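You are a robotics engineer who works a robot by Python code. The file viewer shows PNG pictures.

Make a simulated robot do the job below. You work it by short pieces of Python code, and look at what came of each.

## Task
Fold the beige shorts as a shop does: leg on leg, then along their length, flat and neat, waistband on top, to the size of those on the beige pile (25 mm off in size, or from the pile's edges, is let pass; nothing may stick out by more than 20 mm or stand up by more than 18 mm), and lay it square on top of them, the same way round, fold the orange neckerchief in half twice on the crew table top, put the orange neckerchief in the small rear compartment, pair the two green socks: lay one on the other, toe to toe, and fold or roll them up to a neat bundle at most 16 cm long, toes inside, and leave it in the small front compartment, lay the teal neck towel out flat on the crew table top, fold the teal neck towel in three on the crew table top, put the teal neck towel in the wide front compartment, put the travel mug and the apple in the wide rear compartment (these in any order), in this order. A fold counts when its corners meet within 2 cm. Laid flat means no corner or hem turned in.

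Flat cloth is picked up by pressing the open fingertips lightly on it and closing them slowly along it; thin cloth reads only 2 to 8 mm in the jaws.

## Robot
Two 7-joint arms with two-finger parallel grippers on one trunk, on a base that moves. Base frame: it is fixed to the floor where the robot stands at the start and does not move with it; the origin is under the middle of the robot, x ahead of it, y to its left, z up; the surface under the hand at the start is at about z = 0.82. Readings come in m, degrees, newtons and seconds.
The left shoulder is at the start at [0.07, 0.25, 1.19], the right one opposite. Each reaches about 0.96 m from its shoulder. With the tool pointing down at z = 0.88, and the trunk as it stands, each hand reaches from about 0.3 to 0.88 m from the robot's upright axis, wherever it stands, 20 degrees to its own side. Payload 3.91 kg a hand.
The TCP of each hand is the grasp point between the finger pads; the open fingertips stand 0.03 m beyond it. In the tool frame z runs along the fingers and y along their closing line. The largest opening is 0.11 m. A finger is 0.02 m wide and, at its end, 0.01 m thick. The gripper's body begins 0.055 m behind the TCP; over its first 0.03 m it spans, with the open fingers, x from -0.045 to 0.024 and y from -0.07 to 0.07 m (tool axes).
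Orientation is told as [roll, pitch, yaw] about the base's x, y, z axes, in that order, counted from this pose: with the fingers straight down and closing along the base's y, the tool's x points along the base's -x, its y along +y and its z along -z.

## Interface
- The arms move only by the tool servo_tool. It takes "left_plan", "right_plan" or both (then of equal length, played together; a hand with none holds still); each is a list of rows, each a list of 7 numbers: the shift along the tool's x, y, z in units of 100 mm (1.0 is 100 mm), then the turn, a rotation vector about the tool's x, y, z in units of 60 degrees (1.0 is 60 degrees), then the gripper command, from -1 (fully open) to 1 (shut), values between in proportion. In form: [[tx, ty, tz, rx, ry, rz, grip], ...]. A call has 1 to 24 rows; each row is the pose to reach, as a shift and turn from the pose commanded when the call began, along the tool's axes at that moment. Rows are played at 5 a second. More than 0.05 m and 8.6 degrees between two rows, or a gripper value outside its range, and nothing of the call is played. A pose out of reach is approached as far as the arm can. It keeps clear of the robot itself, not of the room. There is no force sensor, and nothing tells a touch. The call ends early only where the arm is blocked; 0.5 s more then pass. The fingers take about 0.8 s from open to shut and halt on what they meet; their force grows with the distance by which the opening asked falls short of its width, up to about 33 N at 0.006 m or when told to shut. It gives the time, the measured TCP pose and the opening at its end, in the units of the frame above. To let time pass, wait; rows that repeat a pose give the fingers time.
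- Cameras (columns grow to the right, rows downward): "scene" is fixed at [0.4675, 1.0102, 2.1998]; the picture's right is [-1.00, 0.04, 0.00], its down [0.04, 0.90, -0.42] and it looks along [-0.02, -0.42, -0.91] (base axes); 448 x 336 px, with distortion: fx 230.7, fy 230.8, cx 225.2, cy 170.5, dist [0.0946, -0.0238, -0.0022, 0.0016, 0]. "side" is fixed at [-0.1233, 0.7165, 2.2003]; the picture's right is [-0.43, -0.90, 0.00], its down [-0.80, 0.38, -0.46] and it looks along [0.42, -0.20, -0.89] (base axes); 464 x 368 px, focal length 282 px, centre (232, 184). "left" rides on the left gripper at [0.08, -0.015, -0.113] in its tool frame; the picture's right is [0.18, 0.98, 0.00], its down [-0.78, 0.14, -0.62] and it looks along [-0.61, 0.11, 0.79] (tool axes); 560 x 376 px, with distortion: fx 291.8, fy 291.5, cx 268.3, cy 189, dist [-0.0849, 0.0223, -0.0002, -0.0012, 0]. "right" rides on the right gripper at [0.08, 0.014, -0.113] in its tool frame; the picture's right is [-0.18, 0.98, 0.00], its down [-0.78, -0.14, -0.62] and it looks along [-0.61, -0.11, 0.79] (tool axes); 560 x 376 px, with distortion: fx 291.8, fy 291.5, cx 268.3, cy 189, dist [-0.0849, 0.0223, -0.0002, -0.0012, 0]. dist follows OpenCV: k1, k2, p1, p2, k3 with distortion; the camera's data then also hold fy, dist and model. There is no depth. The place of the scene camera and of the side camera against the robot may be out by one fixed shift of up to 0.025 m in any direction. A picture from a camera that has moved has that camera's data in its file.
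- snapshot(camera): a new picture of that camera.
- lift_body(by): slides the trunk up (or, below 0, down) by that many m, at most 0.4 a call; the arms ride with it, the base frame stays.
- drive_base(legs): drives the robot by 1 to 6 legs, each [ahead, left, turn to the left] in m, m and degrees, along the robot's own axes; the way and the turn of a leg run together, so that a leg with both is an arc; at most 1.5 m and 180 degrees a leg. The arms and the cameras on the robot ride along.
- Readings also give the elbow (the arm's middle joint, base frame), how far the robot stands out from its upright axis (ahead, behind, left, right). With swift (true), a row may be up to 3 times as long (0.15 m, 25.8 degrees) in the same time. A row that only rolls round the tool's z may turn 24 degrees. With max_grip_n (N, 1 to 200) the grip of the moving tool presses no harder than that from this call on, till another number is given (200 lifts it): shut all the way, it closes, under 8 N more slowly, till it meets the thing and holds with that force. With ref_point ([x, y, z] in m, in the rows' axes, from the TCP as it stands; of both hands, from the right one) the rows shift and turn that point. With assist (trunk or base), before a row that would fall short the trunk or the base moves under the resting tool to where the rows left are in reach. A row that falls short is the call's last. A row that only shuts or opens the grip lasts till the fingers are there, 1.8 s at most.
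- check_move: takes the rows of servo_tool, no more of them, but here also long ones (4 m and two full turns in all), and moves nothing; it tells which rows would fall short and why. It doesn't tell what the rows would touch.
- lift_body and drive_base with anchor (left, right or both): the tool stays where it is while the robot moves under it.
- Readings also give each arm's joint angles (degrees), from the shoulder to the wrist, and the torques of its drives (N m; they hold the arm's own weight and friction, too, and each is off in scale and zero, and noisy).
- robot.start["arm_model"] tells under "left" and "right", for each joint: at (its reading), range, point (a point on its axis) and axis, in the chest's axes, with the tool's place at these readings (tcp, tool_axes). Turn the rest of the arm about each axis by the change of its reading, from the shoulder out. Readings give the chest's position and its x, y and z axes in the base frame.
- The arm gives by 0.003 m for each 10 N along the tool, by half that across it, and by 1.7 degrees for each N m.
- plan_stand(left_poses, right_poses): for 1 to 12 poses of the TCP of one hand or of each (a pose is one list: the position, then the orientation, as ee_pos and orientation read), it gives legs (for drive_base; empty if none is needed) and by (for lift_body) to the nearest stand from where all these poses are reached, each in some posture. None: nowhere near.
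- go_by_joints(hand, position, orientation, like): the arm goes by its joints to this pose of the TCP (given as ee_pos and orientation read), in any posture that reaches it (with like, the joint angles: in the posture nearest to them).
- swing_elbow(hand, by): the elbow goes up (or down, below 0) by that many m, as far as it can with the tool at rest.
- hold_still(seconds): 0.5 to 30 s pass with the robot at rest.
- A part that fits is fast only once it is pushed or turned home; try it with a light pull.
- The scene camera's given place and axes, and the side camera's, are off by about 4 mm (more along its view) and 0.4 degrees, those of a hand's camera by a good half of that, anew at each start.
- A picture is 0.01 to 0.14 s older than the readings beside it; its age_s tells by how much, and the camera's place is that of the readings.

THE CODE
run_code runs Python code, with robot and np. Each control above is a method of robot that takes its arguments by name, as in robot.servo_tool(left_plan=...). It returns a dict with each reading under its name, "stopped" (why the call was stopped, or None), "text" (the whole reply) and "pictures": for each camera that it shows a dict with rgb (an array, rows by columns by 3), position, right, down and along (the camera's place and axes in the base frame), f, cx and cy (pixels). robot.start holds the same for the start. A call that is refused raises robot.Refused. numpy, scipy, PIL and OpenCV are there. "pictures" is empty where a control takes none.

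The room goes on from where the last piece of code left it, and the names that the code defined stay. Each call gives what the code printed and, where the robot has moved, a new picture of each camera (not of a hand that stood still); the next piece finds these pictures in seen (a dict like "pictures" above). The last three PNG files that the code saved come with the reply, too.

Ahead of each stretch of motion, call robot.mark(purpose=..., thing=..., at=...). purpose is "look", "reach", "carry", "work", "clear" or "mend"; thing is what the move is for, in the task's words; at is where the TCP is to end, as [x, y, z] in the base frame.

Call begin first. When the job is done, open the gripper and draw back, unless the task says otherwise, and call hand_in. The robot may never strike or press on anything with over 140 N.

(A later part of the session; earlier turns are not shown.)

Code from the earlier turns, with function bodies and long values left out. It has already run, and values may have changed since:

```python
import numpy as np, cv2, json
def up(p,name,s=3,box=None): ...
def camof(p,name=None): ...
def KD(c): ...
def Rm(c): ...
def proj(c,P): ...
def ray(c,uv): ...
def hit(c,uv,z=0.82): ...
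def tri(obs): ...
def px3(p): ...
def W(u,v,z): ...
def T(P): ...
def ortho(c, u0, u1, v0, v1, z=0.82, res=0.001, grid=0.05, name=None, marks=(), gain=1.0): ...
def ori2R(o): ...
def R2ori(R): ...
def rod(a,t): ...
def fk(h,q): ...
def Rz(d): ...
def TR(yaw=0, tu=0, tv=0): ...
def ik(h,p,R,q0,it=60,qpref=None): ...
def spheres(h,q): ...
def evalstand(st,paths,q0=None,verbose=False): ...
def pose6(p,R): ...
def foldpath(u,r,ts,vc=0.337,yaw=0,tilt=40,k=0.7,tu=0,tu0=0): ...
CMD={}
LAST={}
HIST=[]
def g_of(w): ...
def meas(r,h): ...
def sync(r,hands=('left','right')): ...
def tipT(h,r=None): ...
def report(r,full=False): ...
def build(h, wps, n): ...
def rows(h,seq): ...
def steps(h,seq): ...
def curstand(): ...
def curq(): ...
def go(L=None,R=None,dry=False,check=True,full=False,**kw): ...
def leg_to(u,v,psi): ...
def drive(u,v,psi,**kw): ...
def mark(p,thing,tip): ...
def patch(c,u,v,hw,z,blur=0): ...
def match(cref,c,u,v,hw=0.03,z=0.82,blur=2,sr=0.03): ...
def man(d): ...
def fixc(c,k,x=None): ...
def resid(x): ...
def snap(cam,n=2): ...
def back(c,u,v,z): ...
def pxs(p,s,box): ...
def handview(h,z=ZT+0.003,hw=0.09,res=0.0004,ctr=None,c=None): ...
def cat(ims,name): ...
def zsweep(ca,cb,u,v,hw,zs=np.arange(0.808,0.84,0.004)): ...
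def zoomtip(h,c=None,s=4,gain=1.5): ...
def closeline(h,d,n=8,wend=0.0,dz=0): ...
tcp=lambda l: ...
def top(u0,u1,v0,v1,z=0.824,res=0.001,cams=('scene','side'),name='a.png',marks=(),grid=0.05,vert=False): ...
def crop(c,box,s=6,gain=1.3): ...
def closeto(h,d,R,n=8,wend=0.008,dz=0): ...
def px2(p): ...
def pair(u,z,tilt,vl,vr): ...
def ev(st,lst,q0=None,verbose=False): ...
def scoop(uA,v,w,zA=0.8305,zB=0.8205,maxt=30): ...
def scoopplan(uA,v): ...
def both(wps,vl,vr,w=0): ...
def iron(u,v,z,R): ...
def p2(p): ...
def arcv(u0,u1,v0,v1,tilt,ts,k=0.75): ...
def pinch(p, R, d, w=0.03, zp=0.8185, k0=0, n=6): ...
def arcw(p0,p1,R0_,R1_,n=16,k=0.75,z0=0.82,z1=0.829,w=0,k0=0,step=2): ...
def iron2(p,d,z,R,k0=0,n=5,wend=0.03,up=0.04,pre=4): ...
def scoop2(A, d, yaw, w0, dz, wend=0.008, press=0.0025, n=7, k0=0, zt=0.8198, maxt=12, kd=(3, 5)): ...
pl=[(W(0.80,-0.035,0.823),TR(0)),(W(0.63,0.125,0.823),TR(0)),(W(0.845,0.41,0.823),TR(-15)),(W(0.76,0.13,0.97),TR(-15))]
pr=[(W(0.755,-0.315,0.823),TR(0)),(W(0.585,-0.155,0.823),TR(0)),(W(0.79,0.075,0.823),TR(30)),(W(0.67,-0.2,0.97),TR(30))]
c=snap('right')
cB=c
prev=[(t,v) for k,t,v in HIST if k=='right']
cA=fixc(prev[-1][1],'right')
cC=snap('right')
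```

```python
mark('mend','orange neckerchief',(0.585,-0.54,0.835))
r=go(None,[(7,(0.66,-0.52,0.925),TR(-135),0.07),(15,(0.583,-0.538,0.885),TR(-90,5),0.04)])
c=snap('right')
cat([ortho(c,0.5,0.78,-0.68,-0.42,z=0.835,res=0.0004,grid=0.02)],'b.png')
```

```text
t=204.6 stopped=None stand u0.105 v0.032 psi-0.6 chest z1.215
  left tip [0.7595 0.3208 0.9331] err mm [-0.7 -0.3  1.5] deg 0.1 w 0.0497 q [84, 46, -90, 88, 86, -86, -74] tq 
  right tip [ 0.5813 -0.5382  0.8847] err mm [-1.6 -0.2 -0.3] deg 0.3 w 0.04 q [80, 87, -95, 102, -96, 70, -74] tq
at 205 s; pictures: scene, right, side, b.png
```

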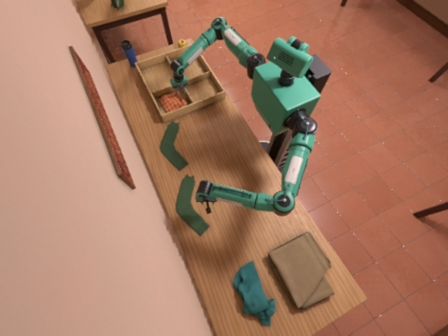

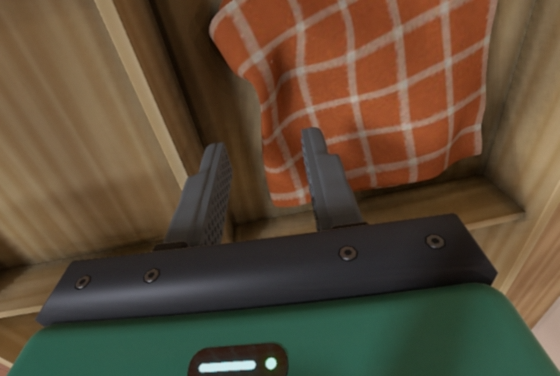

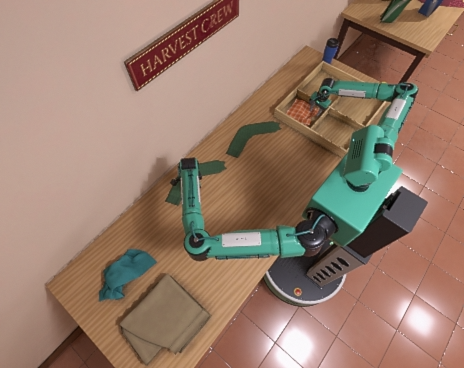

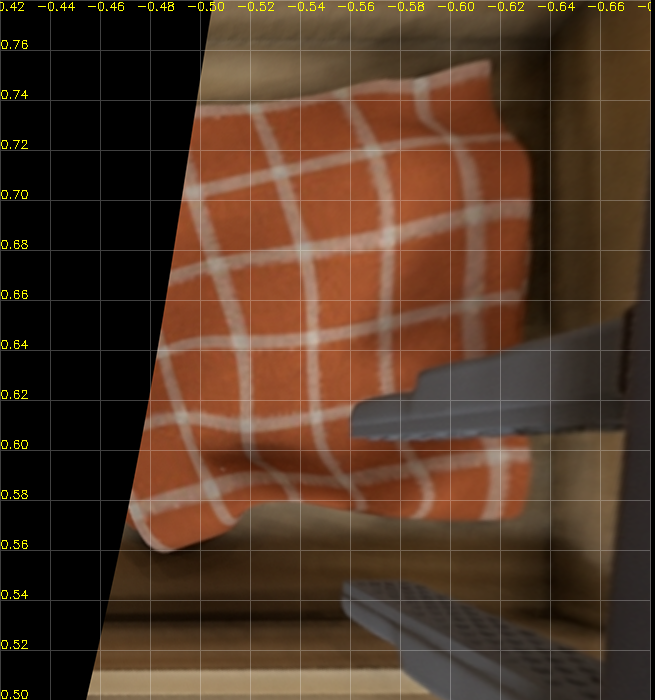

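```python
sync(LAST);CMD['left'][2]=0.05;CMD['right'][2]=0.04
r=go(None,scoop2((0.601,-0.534),(-1,0),-90,0.04,0.0045,wend=0.012,press=0.0005,n=5,maxt=12,zt=0.830,kd=(4,6)),full=True,max_grip_n=20)
cat([zoomtip('right',None,4,1.3)],'b.png')
Rp=[(4,(0.625,-0.532,0.895),TR(-90,6),0),(9,(0.71,-0.53,1.00),TR(-90,0),0),(13,(0.80,-0.528,1.055),TR(-90,0),0),(16,(0.845,-0.528,1.03),None,0),(19,(0.835,-0.528,0.985),None,0)]
go(None,Rp,dry=True);
```

```text
t=208.1 stopped=None stand u0.105 v0.032 psi-0.6 chest z1.215
  left tip [0.7596 0.3212 0.9329] err mm [ 0.1  0.4 -0.2] deg 0.1 w 0.0497 q [84, 46, -90, 88, 86, -85, -74] tq [22.44, 1.49, 9.79, -0.11, 0.0, 0.05, 0.04]
  right tip [ 0.598  -0.5325  0.8355] err mm [2.7 1.4 2.7] deg 0.6 w 0.0033 q [74, 86, -97, 102, -101, 55, -71] tq [8.59, 6.1, 6.77, 0.81, 0.08, 0.3, 0.05]
steps {'right': [0.03, 1.775]} n 19
model err,arm gap,chest gap,margin [0.0, 0.38, 0.364, 19.0]
every row is in reach
at 208 s; pictures: scene, right, side, b.png
```

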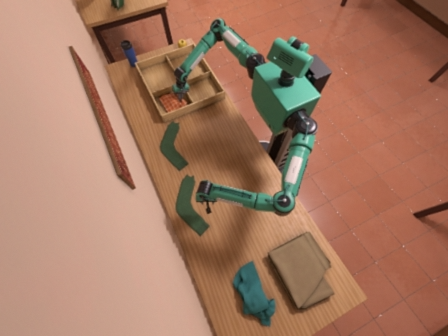

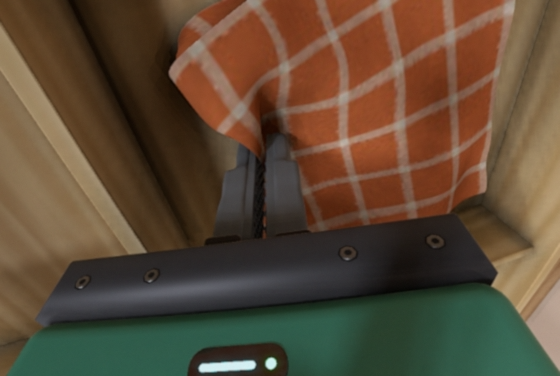

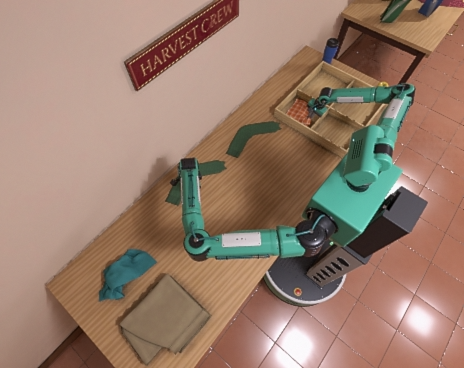

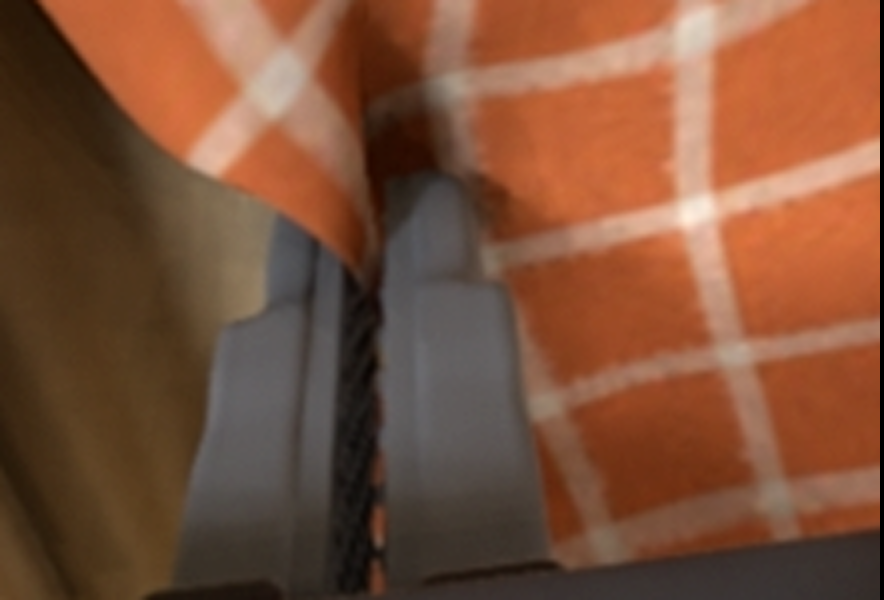

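```python
r=go(None,Rp)
cat([crop(snap('side'),(260,55,340,135),8,1.1),crop(snap('scene'),(125,55,205,135),8,1.1)],'b.png')
```

```text
t=212.3 stopped=None stand u0.105 v0.032 psi-0.6 chest z1.210
  left tip [0.7597 0.3211 0.933 ] err mm [ 0.2  0.4 -0.1] deg 0.1 w 0.0497 q [85, 46, -90, 88, 86, -86, -74] tq 
  right tip [ 0.836  -0.5257  0.9863] err mm [0.9 2.2 1.3] deg 0.1 w 0.0033 q [91, 47, -92, 45, -89, 89, -92] tq
at 213 s; pictures: scene, right, side, b.png
```

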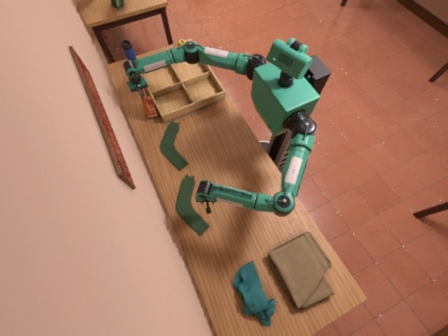

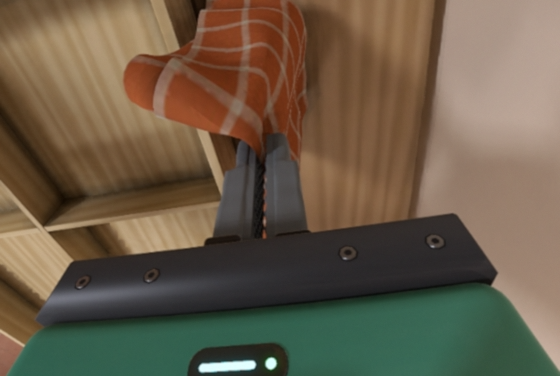

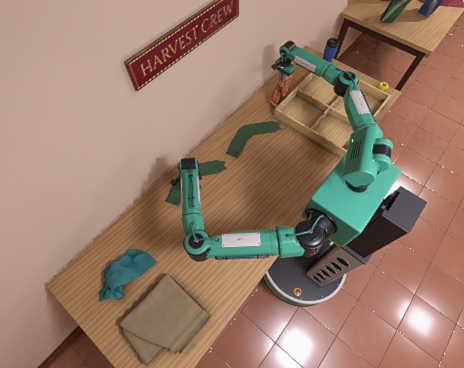

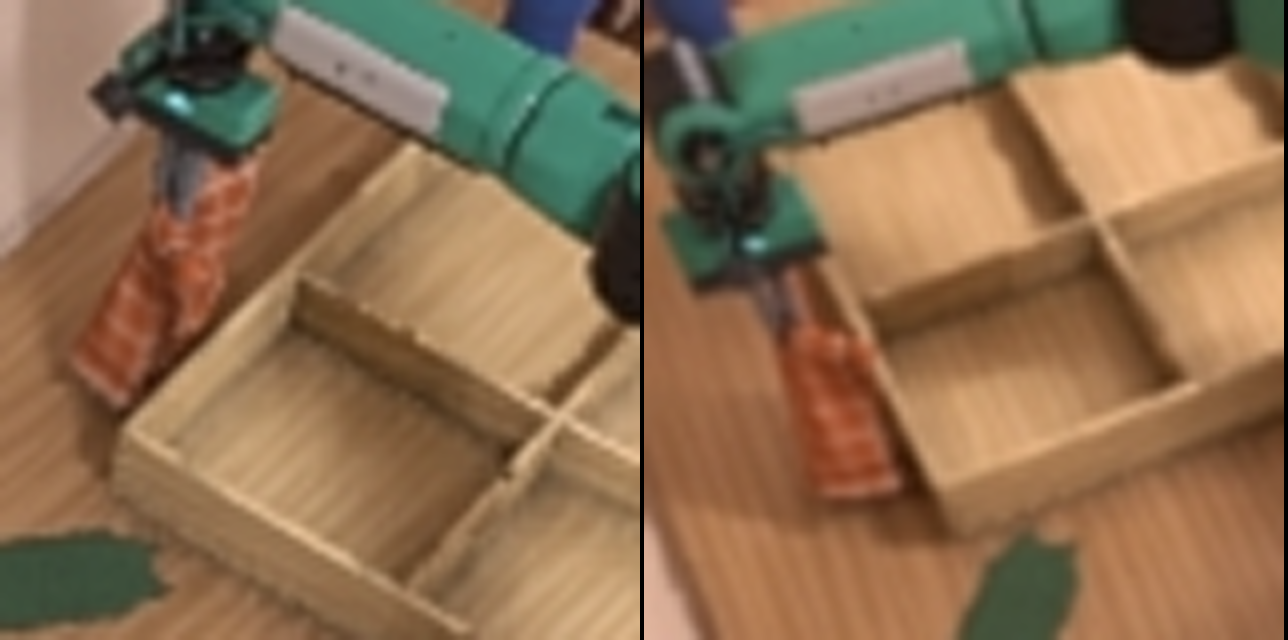

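```python
Rp=[(4,(0.835,-0.495,0.982),TR(-113,0),0),(8,(0.785,-0.508,0.965),TR(-108,3),0),(12,(0.74,-0.528,0.935),TR(-96,10),0),(15,(0.705,-0.532,0.912),TR(-90,14),0)]
r=go(None,Rp)
cat([crop(snap('side'),(260,55,340,135),8,1.1),crop(snap('scene'),(125,55,205,135),8,1.1)],'b.png')
```

```text
t=218.4 stopped=None stand u0.105 v0.032 psi-0.6 chest z1.211
  left tip [0.7597 0.3209 0.933 ] err mm [ 0.2  0.1 -0.1] deg 0.1 w 0.0497 q [84, 46, -90, 88, 86, -86, -74] tq 
  right tip [ 0.7061 -0.5325  0.9129] err mm [ 1.1 -0.7  0.9] deg 0.3 w 0.0033 q [83, 75, -93, 89, -95, 66, -75] tq
at 219 s; pictures: scene, right, side, b.png
```

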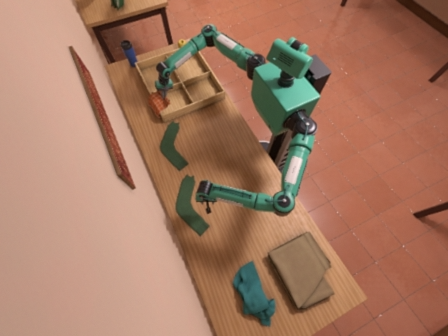

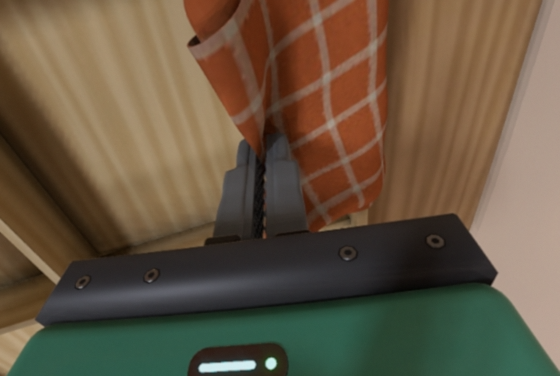

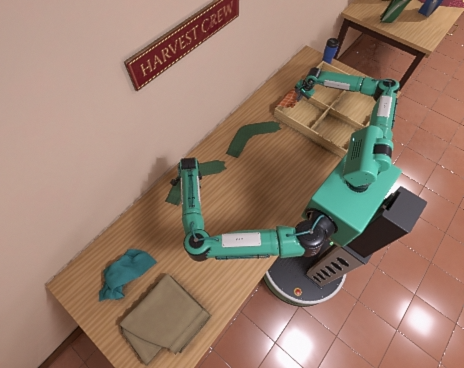

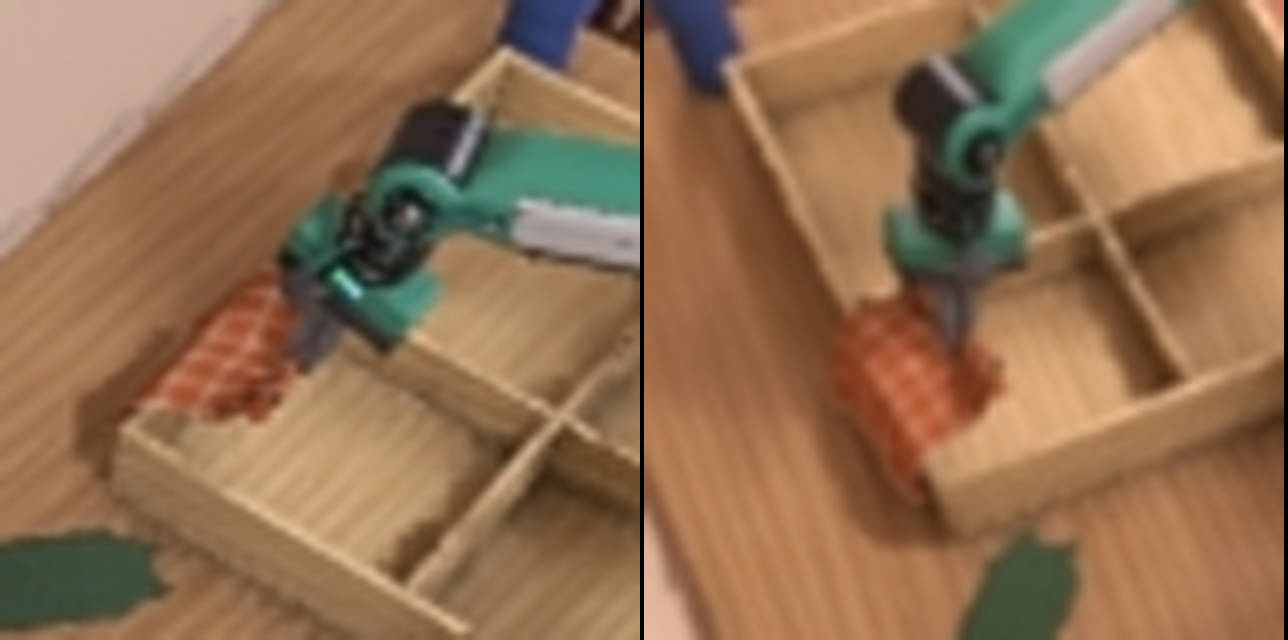

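```python
c=snap('right')
cat([ortho(cc,0.6,0.9,-0.68,-0.38,z=0.895,res=0.0006,grid=0.02) for cc in (c,snap('side'),snap('scene'))],'a.png')
cat([crop(c,(160,0,420,240),4,1.3)],'b.png')
```

```text
at 219 s; pictures: a.png, b.png
```

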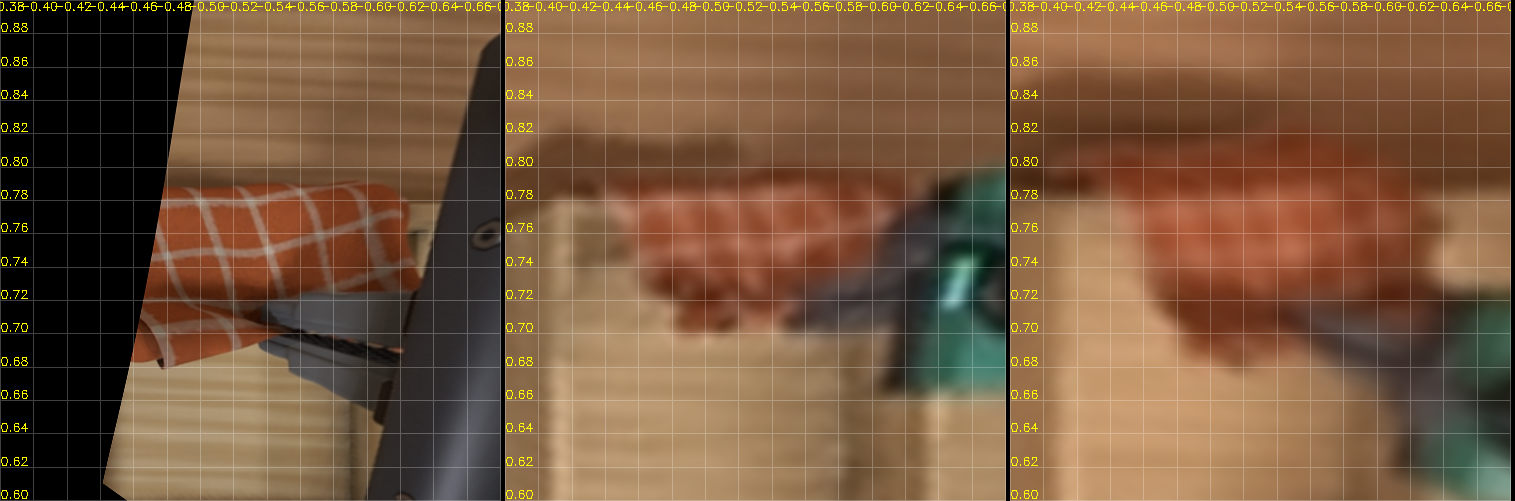

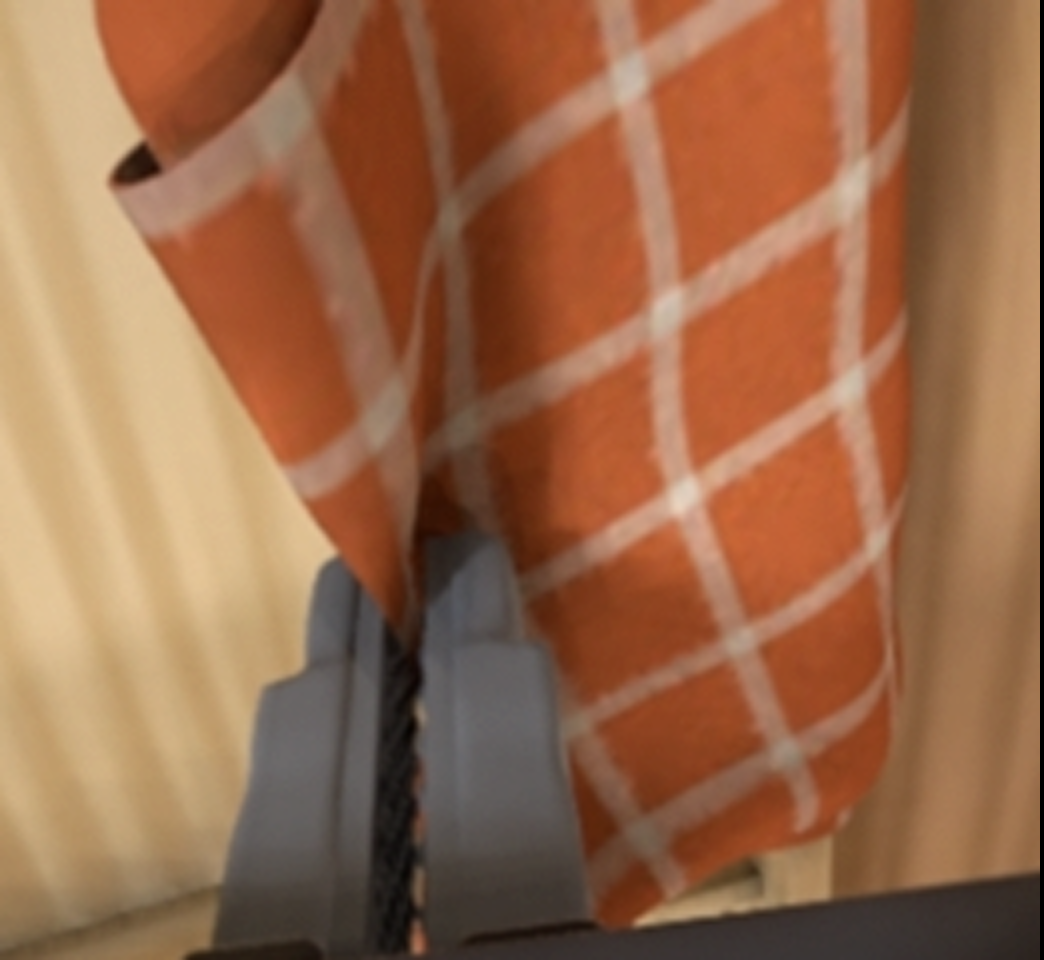

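```python
Rp=[(4,(0.665,-0.538,0.903),TR(-102,14),0),(8,(0.625,-0.532,0.878),TR(-103,14),0),(12,(0.598,-0.523,0.85),TR(-100,14),0),(14,(0.592,-0.521,0.845),TR(-99,14),0)]
r=go(None,Rp)
c=snap('right')
cat([ortho(c,0.5,0.82,-0.68,-0.38,z=0.835,res=0.0005,grid=0.02),crop(snap('side'),(275,75,345,145),9,1.1),crop(snap('scene'),(145,70,205,130),10,1.1)],'b.png')
```

```text
t=222.2 stopped=None stand u0.105 v0.032 psi-0.6 chest z1.211
  left tip [0.7596 0.3208 0.9331] err mm [ 0.1 -0.   0. ] deg 0.0 w 0.0497 q [84, 46, -90, 88, 86, -86, -74] tq 
  right tip [ 0.5932 -0.5203  0.845 ] err mm [ 1.   0.6 -0. ] deg 0.4 w 0.0033 q [74, 88, -96, 106, -103, 55, -59] tq
at 222 s; pictures: scene, right, side, b.png
```

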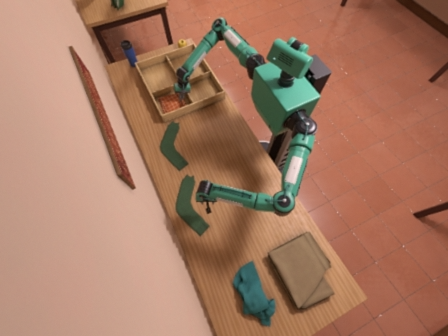

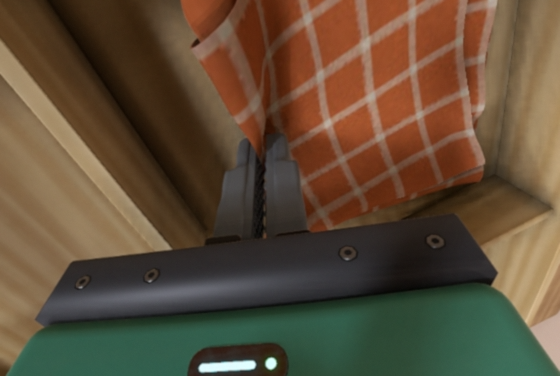

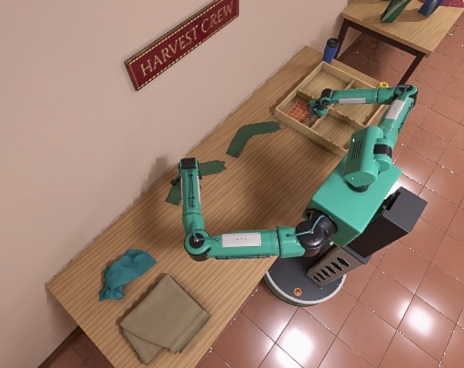

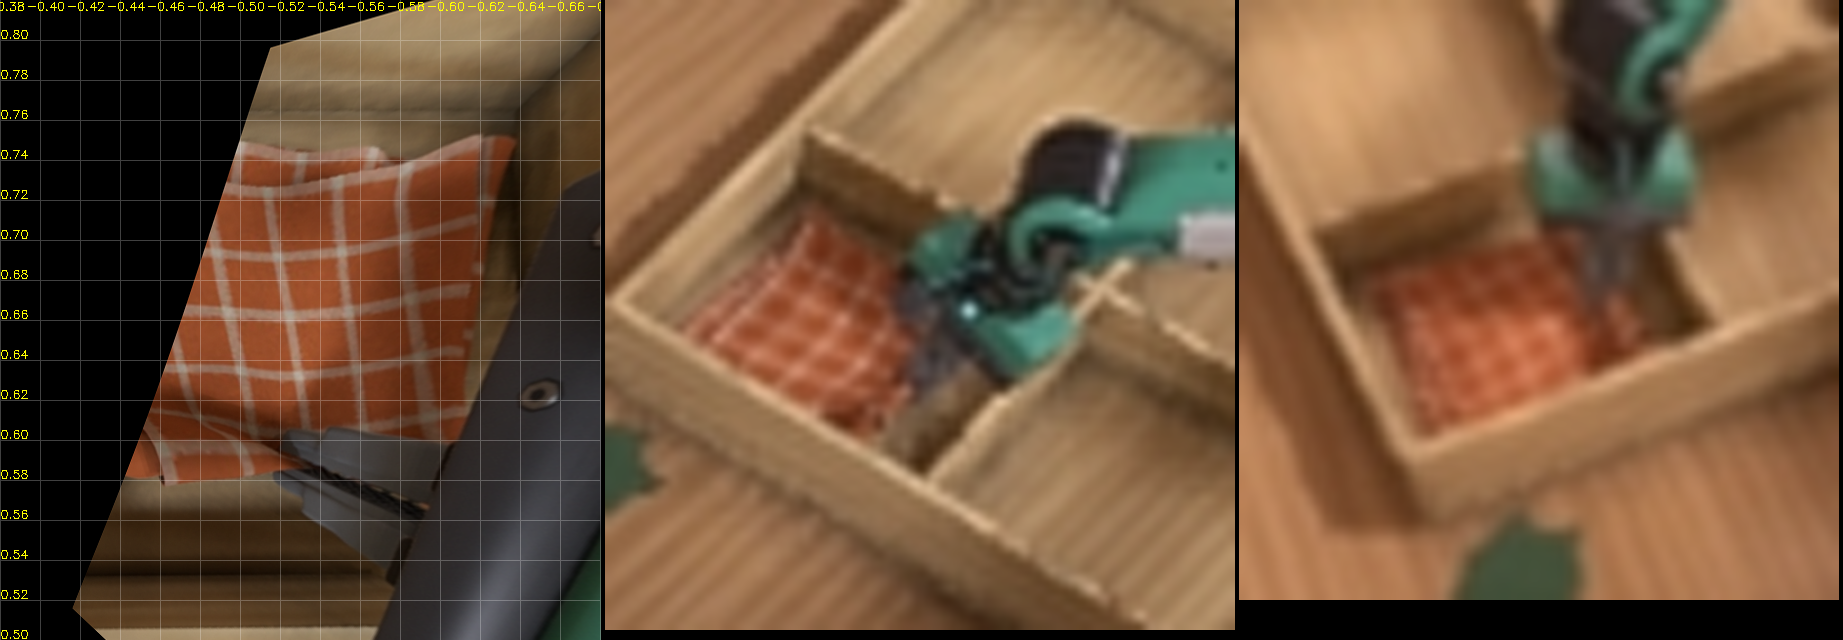

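```python
mark('clear','orange neckerchief',(0.70,-0.48,0.92))
r=go(None,[(2,(0.592,-0.521,0.843),TR(-99,12),0.006),(5,(0.581,-0.52,0.847),TR(-99,6),0.04),(8,(0.577,-0.52,0.872),TR(-100,0),0.04),(13,(0.64,-0.505,0.925),TR(-135,0),0.08),(20,(0.725,-0.485,0.92),TR(-180,0),0.11)])
c=snap('right')
cat([ortho(c,0.5,0.82,-0.68,-0.38,z=0.835,res=0.0005,grid=0.02),crop(snap('side'),(275,75,345,145),9,1.1),crop(snap('scene'),(145,70,205,130),10,1.1)],'b.png')
cat([crop(c,(170,50,470,230),4,1.5)],'a.png')
```

```text
Traceback (most recent call last):
  File "code92", line 3, in <module>
    r=go(None,[(2,(0.592,-0.521,0.843),TR(-99,12),0.006),(5,(0.581,-0.52,0.847),TR(-99,6),0.04),(8,(0.577,-0.52,0.872),TR(-100,0),0.04),(13,(0.64,-0.505,0.925),TR(-135,0),0.08),(20,(0.725,-0.485,0.92),TR(-180,0),0.11)])
  File "code11", line 55, in go
    for h,s in st.items(): assert s[0]<lim[0] and s[1]<lim[1],(h,s)
                                  ^^^^^^^^^^^^^^^^^^^^^^^^^^^
AssertionError: ('right', (np.float64(0.020965347705350933), np.float64(9.024199035414647)))
at 222 s; pictures: none, as the robot has not moved
```

```python
_go=go
def go(L=None,R=None,**kw):
    lim=(0.148,25.5) if kw.get('swift') else (0.049,8.45)
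    f=1.0
    while True:
        sc_=lambda w:None if not w else [(k*f,)+tuple(x) for k,*x in w]
        wp={h:sc_(w) for h,w in(('left',L),('right',R)) if w};n=int(np.ceil(max(w[-1][0] for w in wp.values())-1e-9))
        if all(s[0]<lim[0] and s[1]<lim[1] for s in (steps(h,build(h,w,n)) for h,w in wp.items())): break
        f*=1.04
    if f>1: print('stretched',round(f,2),'rows',n)
    for w in wp.values():
        if w[-1][0]<n-1e-9: w.append((n,None,None,None))
        else: w[-1]=(n,)+tuple(w[-1][1:])
    return _go(wp.get('left'),wp.get('right'),**kw)
r=go(None,[(2,(0.592,-0.521,0.843),TR(-99,12),0.006),(5,(0.581,-0.52,0.847),TR(-99,6),0.04),(8,(0.577,-0.52,0.872),TR(-100,0),0.04),(14,(0.64,-0.505,0.925),TR(-135,0),0.08),(21,(0.725,-0.485,0.92),TR(-180,0),0.11)])
c=snap('right')
cat([ortho(c,0.5,0.82,-0.68,-0.38,z=0.835,res=0.0005,grid=0.02),crop(snap('side'),(275,75,345,145),9,1.1),crop(snap('scene'),(145,70,205,130),10,1.1)],'b.png')
cat([crop(c,(170,50,470,230),4,1.5)],'a.png')
```

```text
t=227.0 stopped=None stand u0.105 v0.032 psi-0.6 chest z1.211
  left tip [0.7596 0.321  0.9329] err mm [ 0.1  0.2 -0.2] deg 0.1 w 0.0497 q [84, 46, -90, 88, 86, -86, -74] tq 
  right tip [ 0.7249 -0.4844  0.9202] err mm [-0.2  0.4  0.2] deg 0.4 w 0.1098 q [84, 64, -92, 80, -91, 82, 16] tq
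at 227 s; pictures: scene, right, side, b.png, a.png
```

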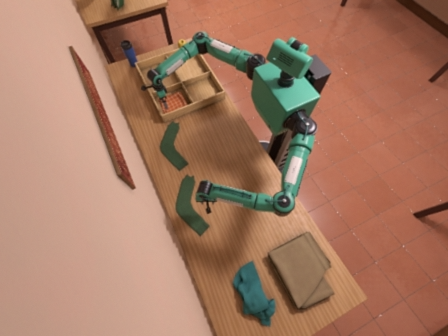

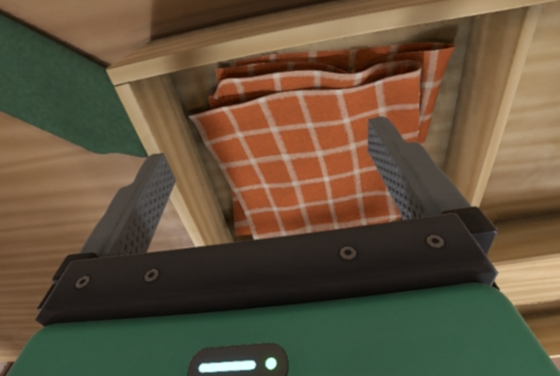

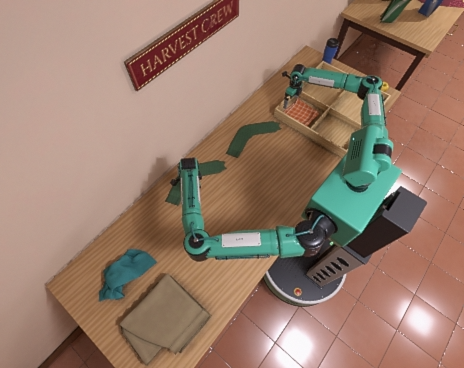

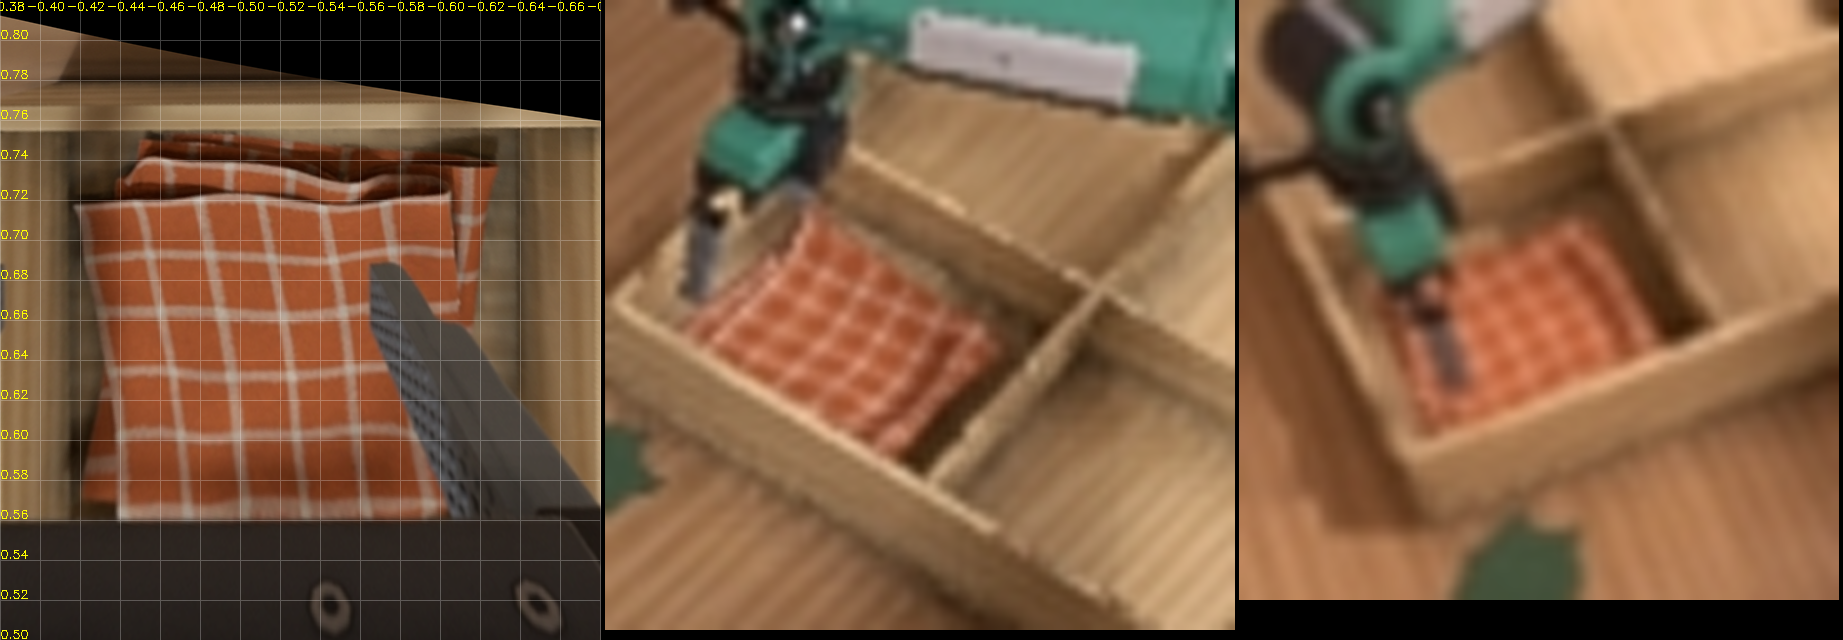

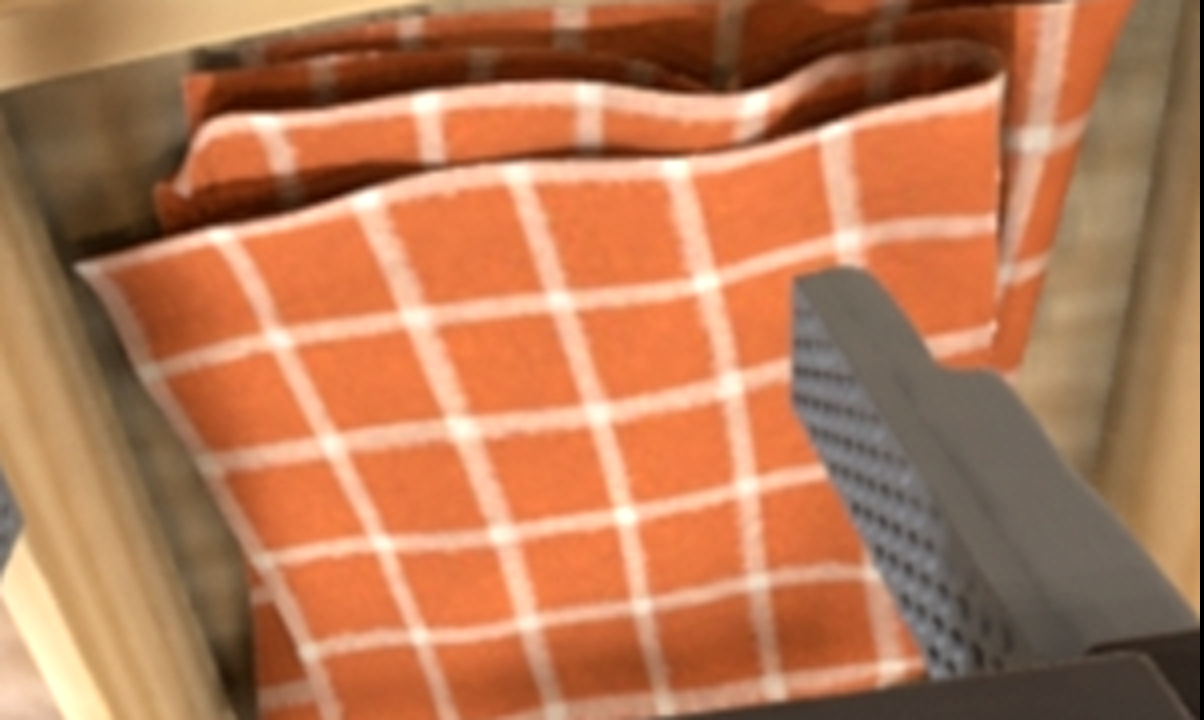

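```python
sync(LAST);CMD['left'][2]=0.05;CMD['right'][2]=0.11
cD=c
mark('mend','orange neckerchief',(0.71,-0.432,0.832))
r=go(None,[(8,(0.715,-0.455,0.905),TR(-235),0.06),(14,(0.709,-0.436,0.872),TR(-270),0.04)])
c=snap('right')
cat([ortho(c,0.64,0.79,-0.52,-0.39,z=0.835,res=0.00025,grid=0.01),crop(c,(170,40,370,220),4,1.5)],'b.png')
print(T(c['position']),T(cD['position']))
```

```text
t=230.4 stopped=None stand u0.105 v0.032 psi-0.6 chest z1.209
  left tip [0.7598 0.3211 0.9329] err mm [0.2 0.1 0. ] deg 0.0 w 0.0497 q [84, 46, -90, 88, 86, -86, -74] tq 
  right tip [ 0.7102 -0.4373  0.8734] err mm [ 1.2 -1.2  1.4] deg 0.4 w 0.0399 q [80, 63, -92, 87, -94, 78, 114] tq 
[ 0.6952 -0.5178  1.0147] [ 0.8038 -0.5019  1.0627]
at 230 s; pictures: scene, right, side, b.png
```

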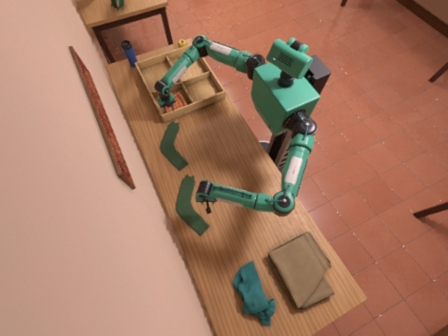

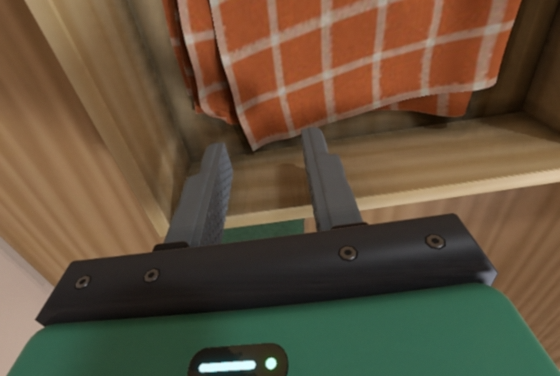

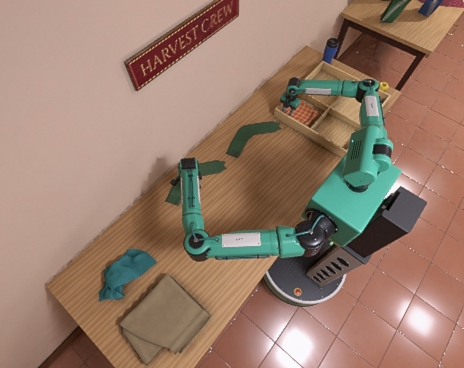

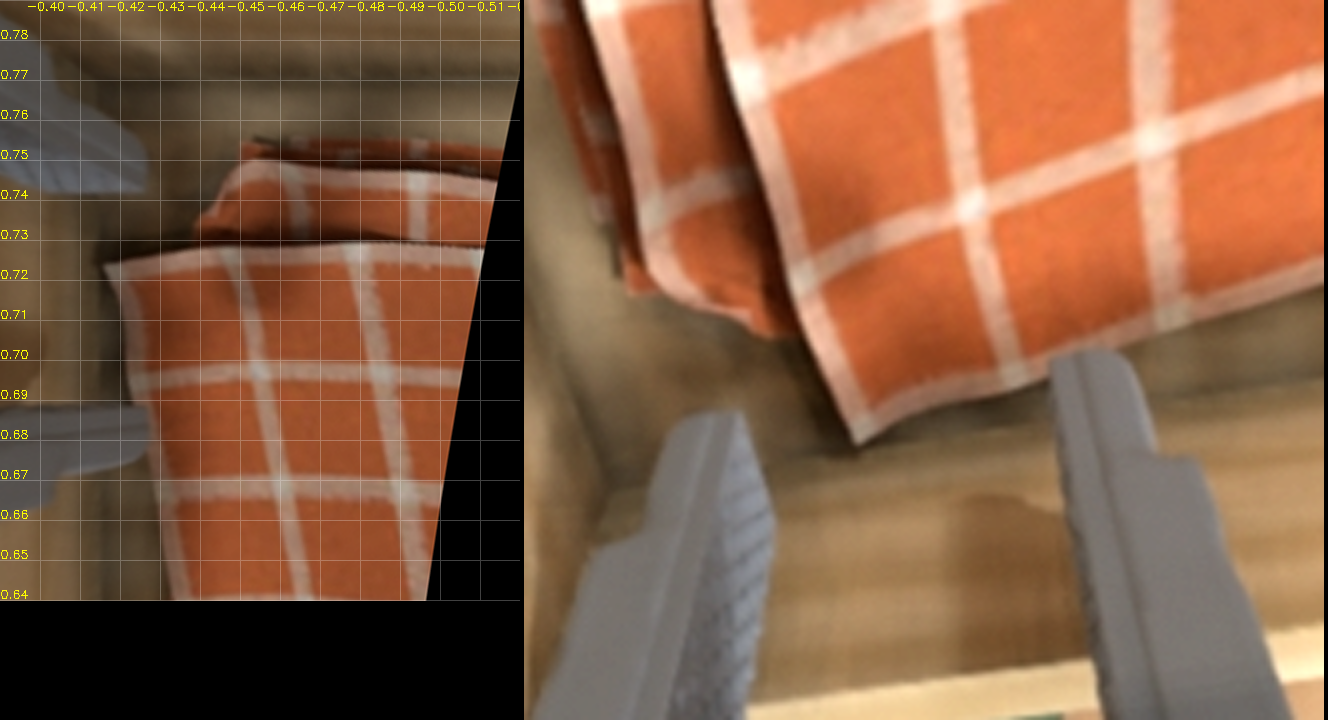

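```python
print('inner rim',T(hit(c,[(260,219.5),(400,203.5)],0.892)))
sync(LAST);CMD['left'][2]=0.05;CMD['right'][2]=0.04
r=go(None,scoop2((0.696,-0.4295),(1,0),-270,0.031,0.001,wend=0.005,press=0.0015,n=5,maxt=5,zt=0.831,kd=(4,6)),full=True,max_grip_n=10)
c=snap('right')
cat([crop(c,(170,40,370,220),4,1.5)],'b.png')
```

```text
inner rim [[ 0.7199 -0.4024  0.892 ]
 [ 0.6397 -0.4004  0.892 ]]
t=234.2 stopped=None stand u0.105 v0.032 psi-0.6 chest z1.215
  left tip [0.7597 0.3222 0.9333] err mm [-0.   1.1  0.4] deg 0.0 w 0.0497 q [84, 46, -90, 88, 86, -85, -74] tq [23.15, 2.38, 10.07, 0.34, -0.02, -0.09, 0.07]
  right tip [ 0.6988 -0.4272  0.834 ] err mm [0.2 2.3 3.7] deg 0.3 w 0.0039 q [76, 60, -93, 83, -94, 78, 114] tq [15.82, 4.54, 6.33, 0.69, -0.36, -0.05, 0.02]
at 234 s; pictures: scene, right, side, b.png
```

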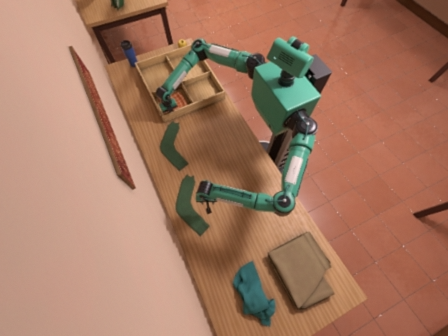

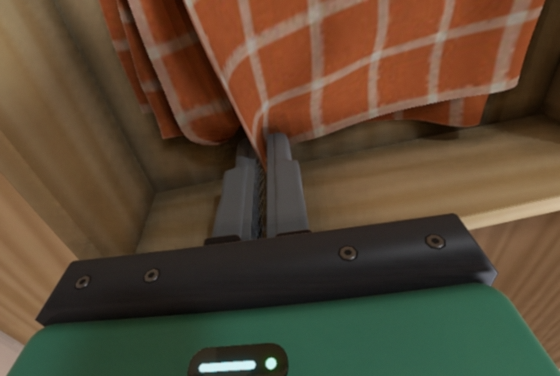

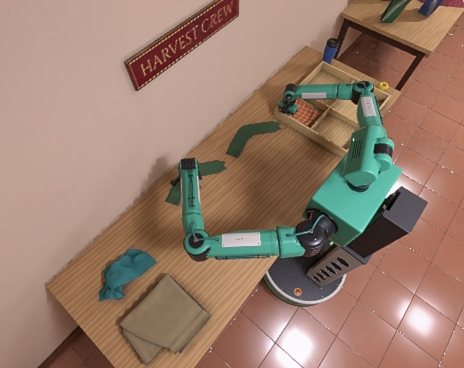

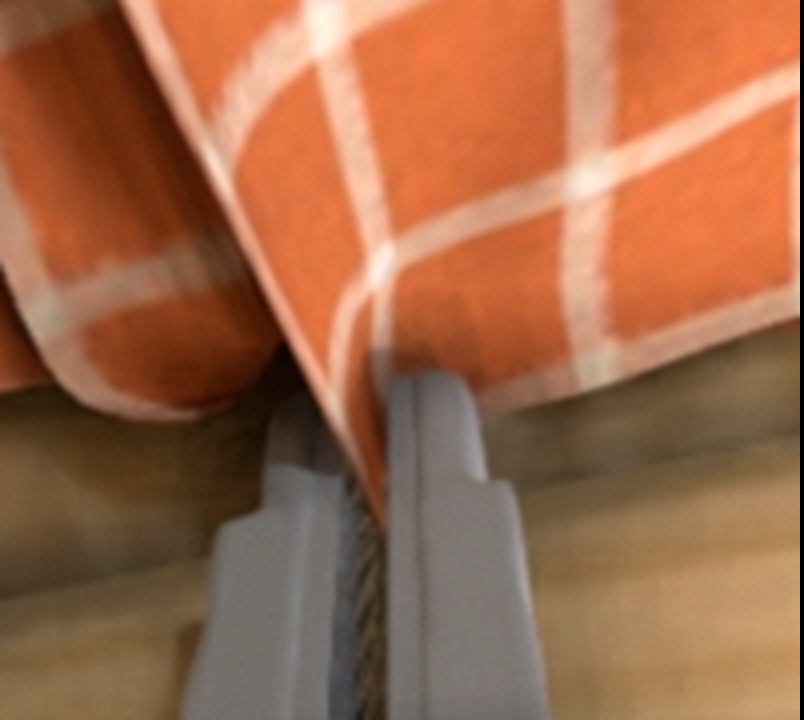

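```python
r=go(None,[(4,(0.701,-0.442,0.868),TR(-270,-5),0),(8,(0.708,-0.482,0.885),TR(-270,-5),0)])
c=snap('right')
cat([ortho(c,0.54,0.79,-0.62,-0.39,z=0.835,res=0.0004,grid=0.02),crop(snap('side'),(275,75,345,145),9,1.1),crop(snap('scene'),(145,70,205,130),10,1.1)],'b.png')
```

```text
t=236.4 stopped=None stand u0.105 v0.032 psi-0.6 chest z1.214
  left tip [0.7598 0.3213 0.932 ] err mm [-0.   0.2 -0.9] deg 0.0 w 0.0497 q [84, 46, -90, 88, 86, -85, -74] tq 
  right tip [ 0.7058 -0.4813  0.8846] err mm [-2.2  0.7 -0.4] deg 0.1 w 0.002 q [79, 63, -91, 79, -92, 83, 106] tq
at 236 s; pictures: scene, right, side, b.png
```

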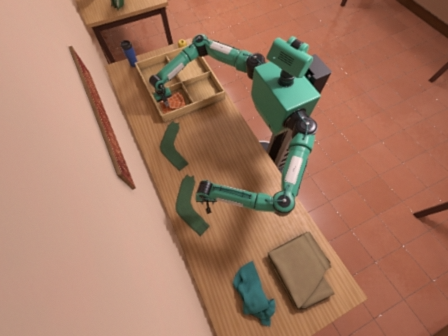

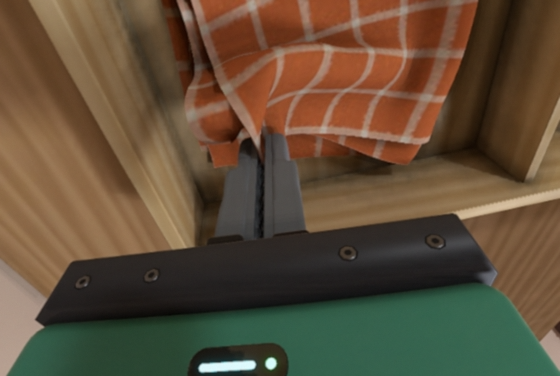

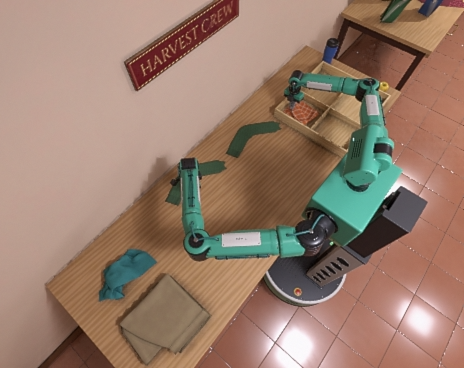

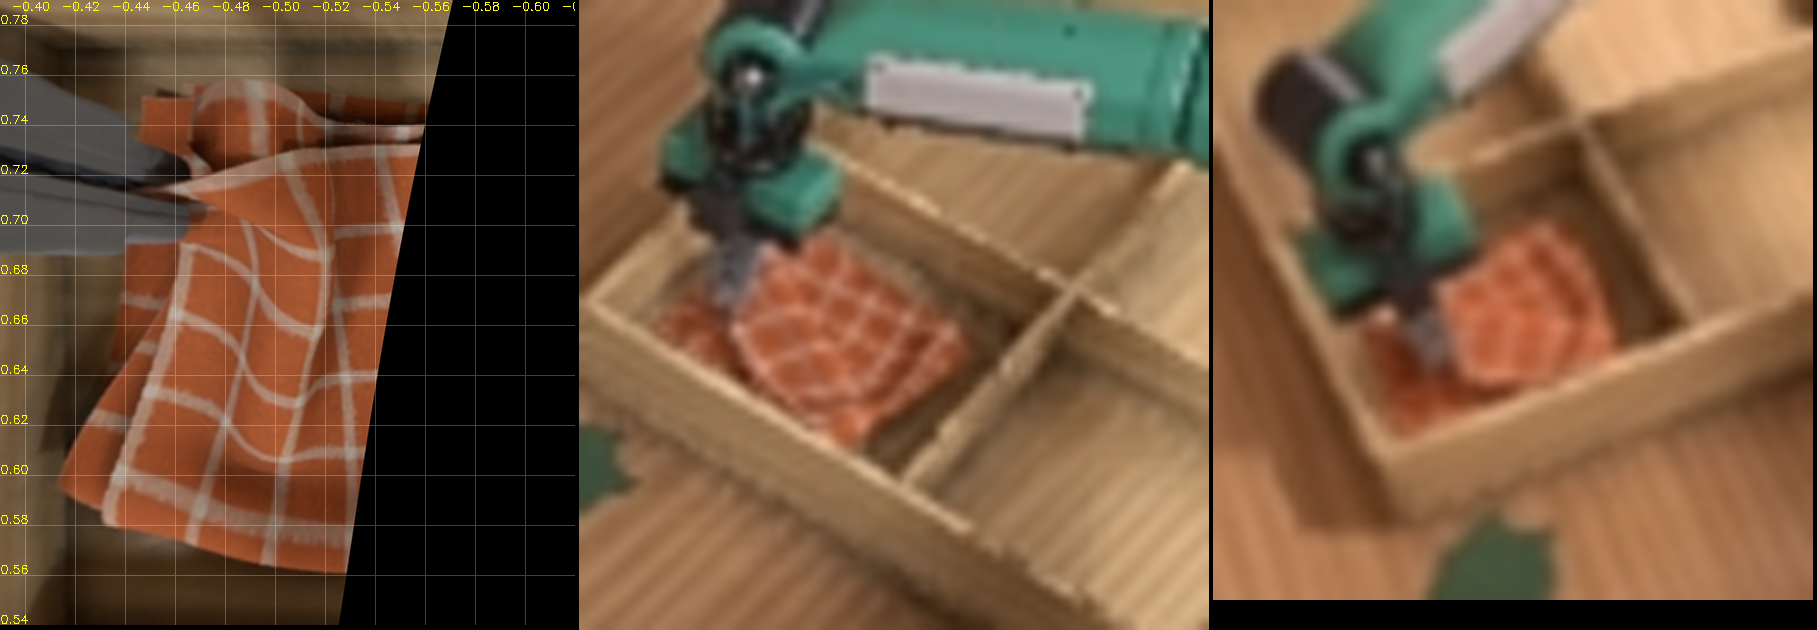

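```python
r=go(None,[(4,(0.716,-0.468,0.865),TR(-270,-10),0),(8,(0.720,-0.454,0.841),TR(-270,-14),0)])
c=snap('right')
ims=[ortho(c,0.54,0.79,-0.62,-0.39,z=0.835,res=0.0004,grid=0.02)]
r=go(None,[(1,None,None,0.004),(4,(0.729,-0.454,0.845),TR(-270,-8),0.028),(8,(0.732,-0.456,0.88),TR(-270,0),0.036)],max_grip_n=200)
c=snap('right')
cat(ims+[ortho(c,0.54,0.79,-0.62,-0.39,z=0.835,res=0.0004,grid=0.02),crop(c,(170,40,370,220),3,1.5)],'b.png')
cat([crop(snap('side'),(275,75,345,145),9,1.1),crop(snap('scene'),(145,70,205,130),10,1.1)],'a.png')
```

```text
t=238.6 stopped=None stand u0.105 v0.032 psi-0.6 chest z1.210
  left tip [0.7599 0.3216 0.9324] err mm [ 0.1  0.5 -0.5] deg 0.0 w 0.0497 q [84, 46, -90, 88, 86, -86, -74] tq 
  right tip [ 0.7189 -0.4524  0.84  ] err mm [-1.3  1.7 -1. ] deg 0.4 w 0.002 q [79, 54, -95, 69, -88, 87, 105] tq 
t=240.7 stopped=None stand u0.105 v0.032 psi-0.6 chest z1.211
  left tip [0.7598 0.3215 0.9319] err mm [ 0.1  0.4 -1. ] deg 0.0 w 0.0497 q [84, 46, -90, 88, 86, -86, -74] tq 
  right tip [ 0.7315 -0.4538  0.8795] err mm [-0.5  2.3 -0.5] deg 0.3 w 0.0358 q [81, 61, -92, 81, -93, 79, 110] tq
at 241 s; pictures: scene, right, side, b.png, a.png
```

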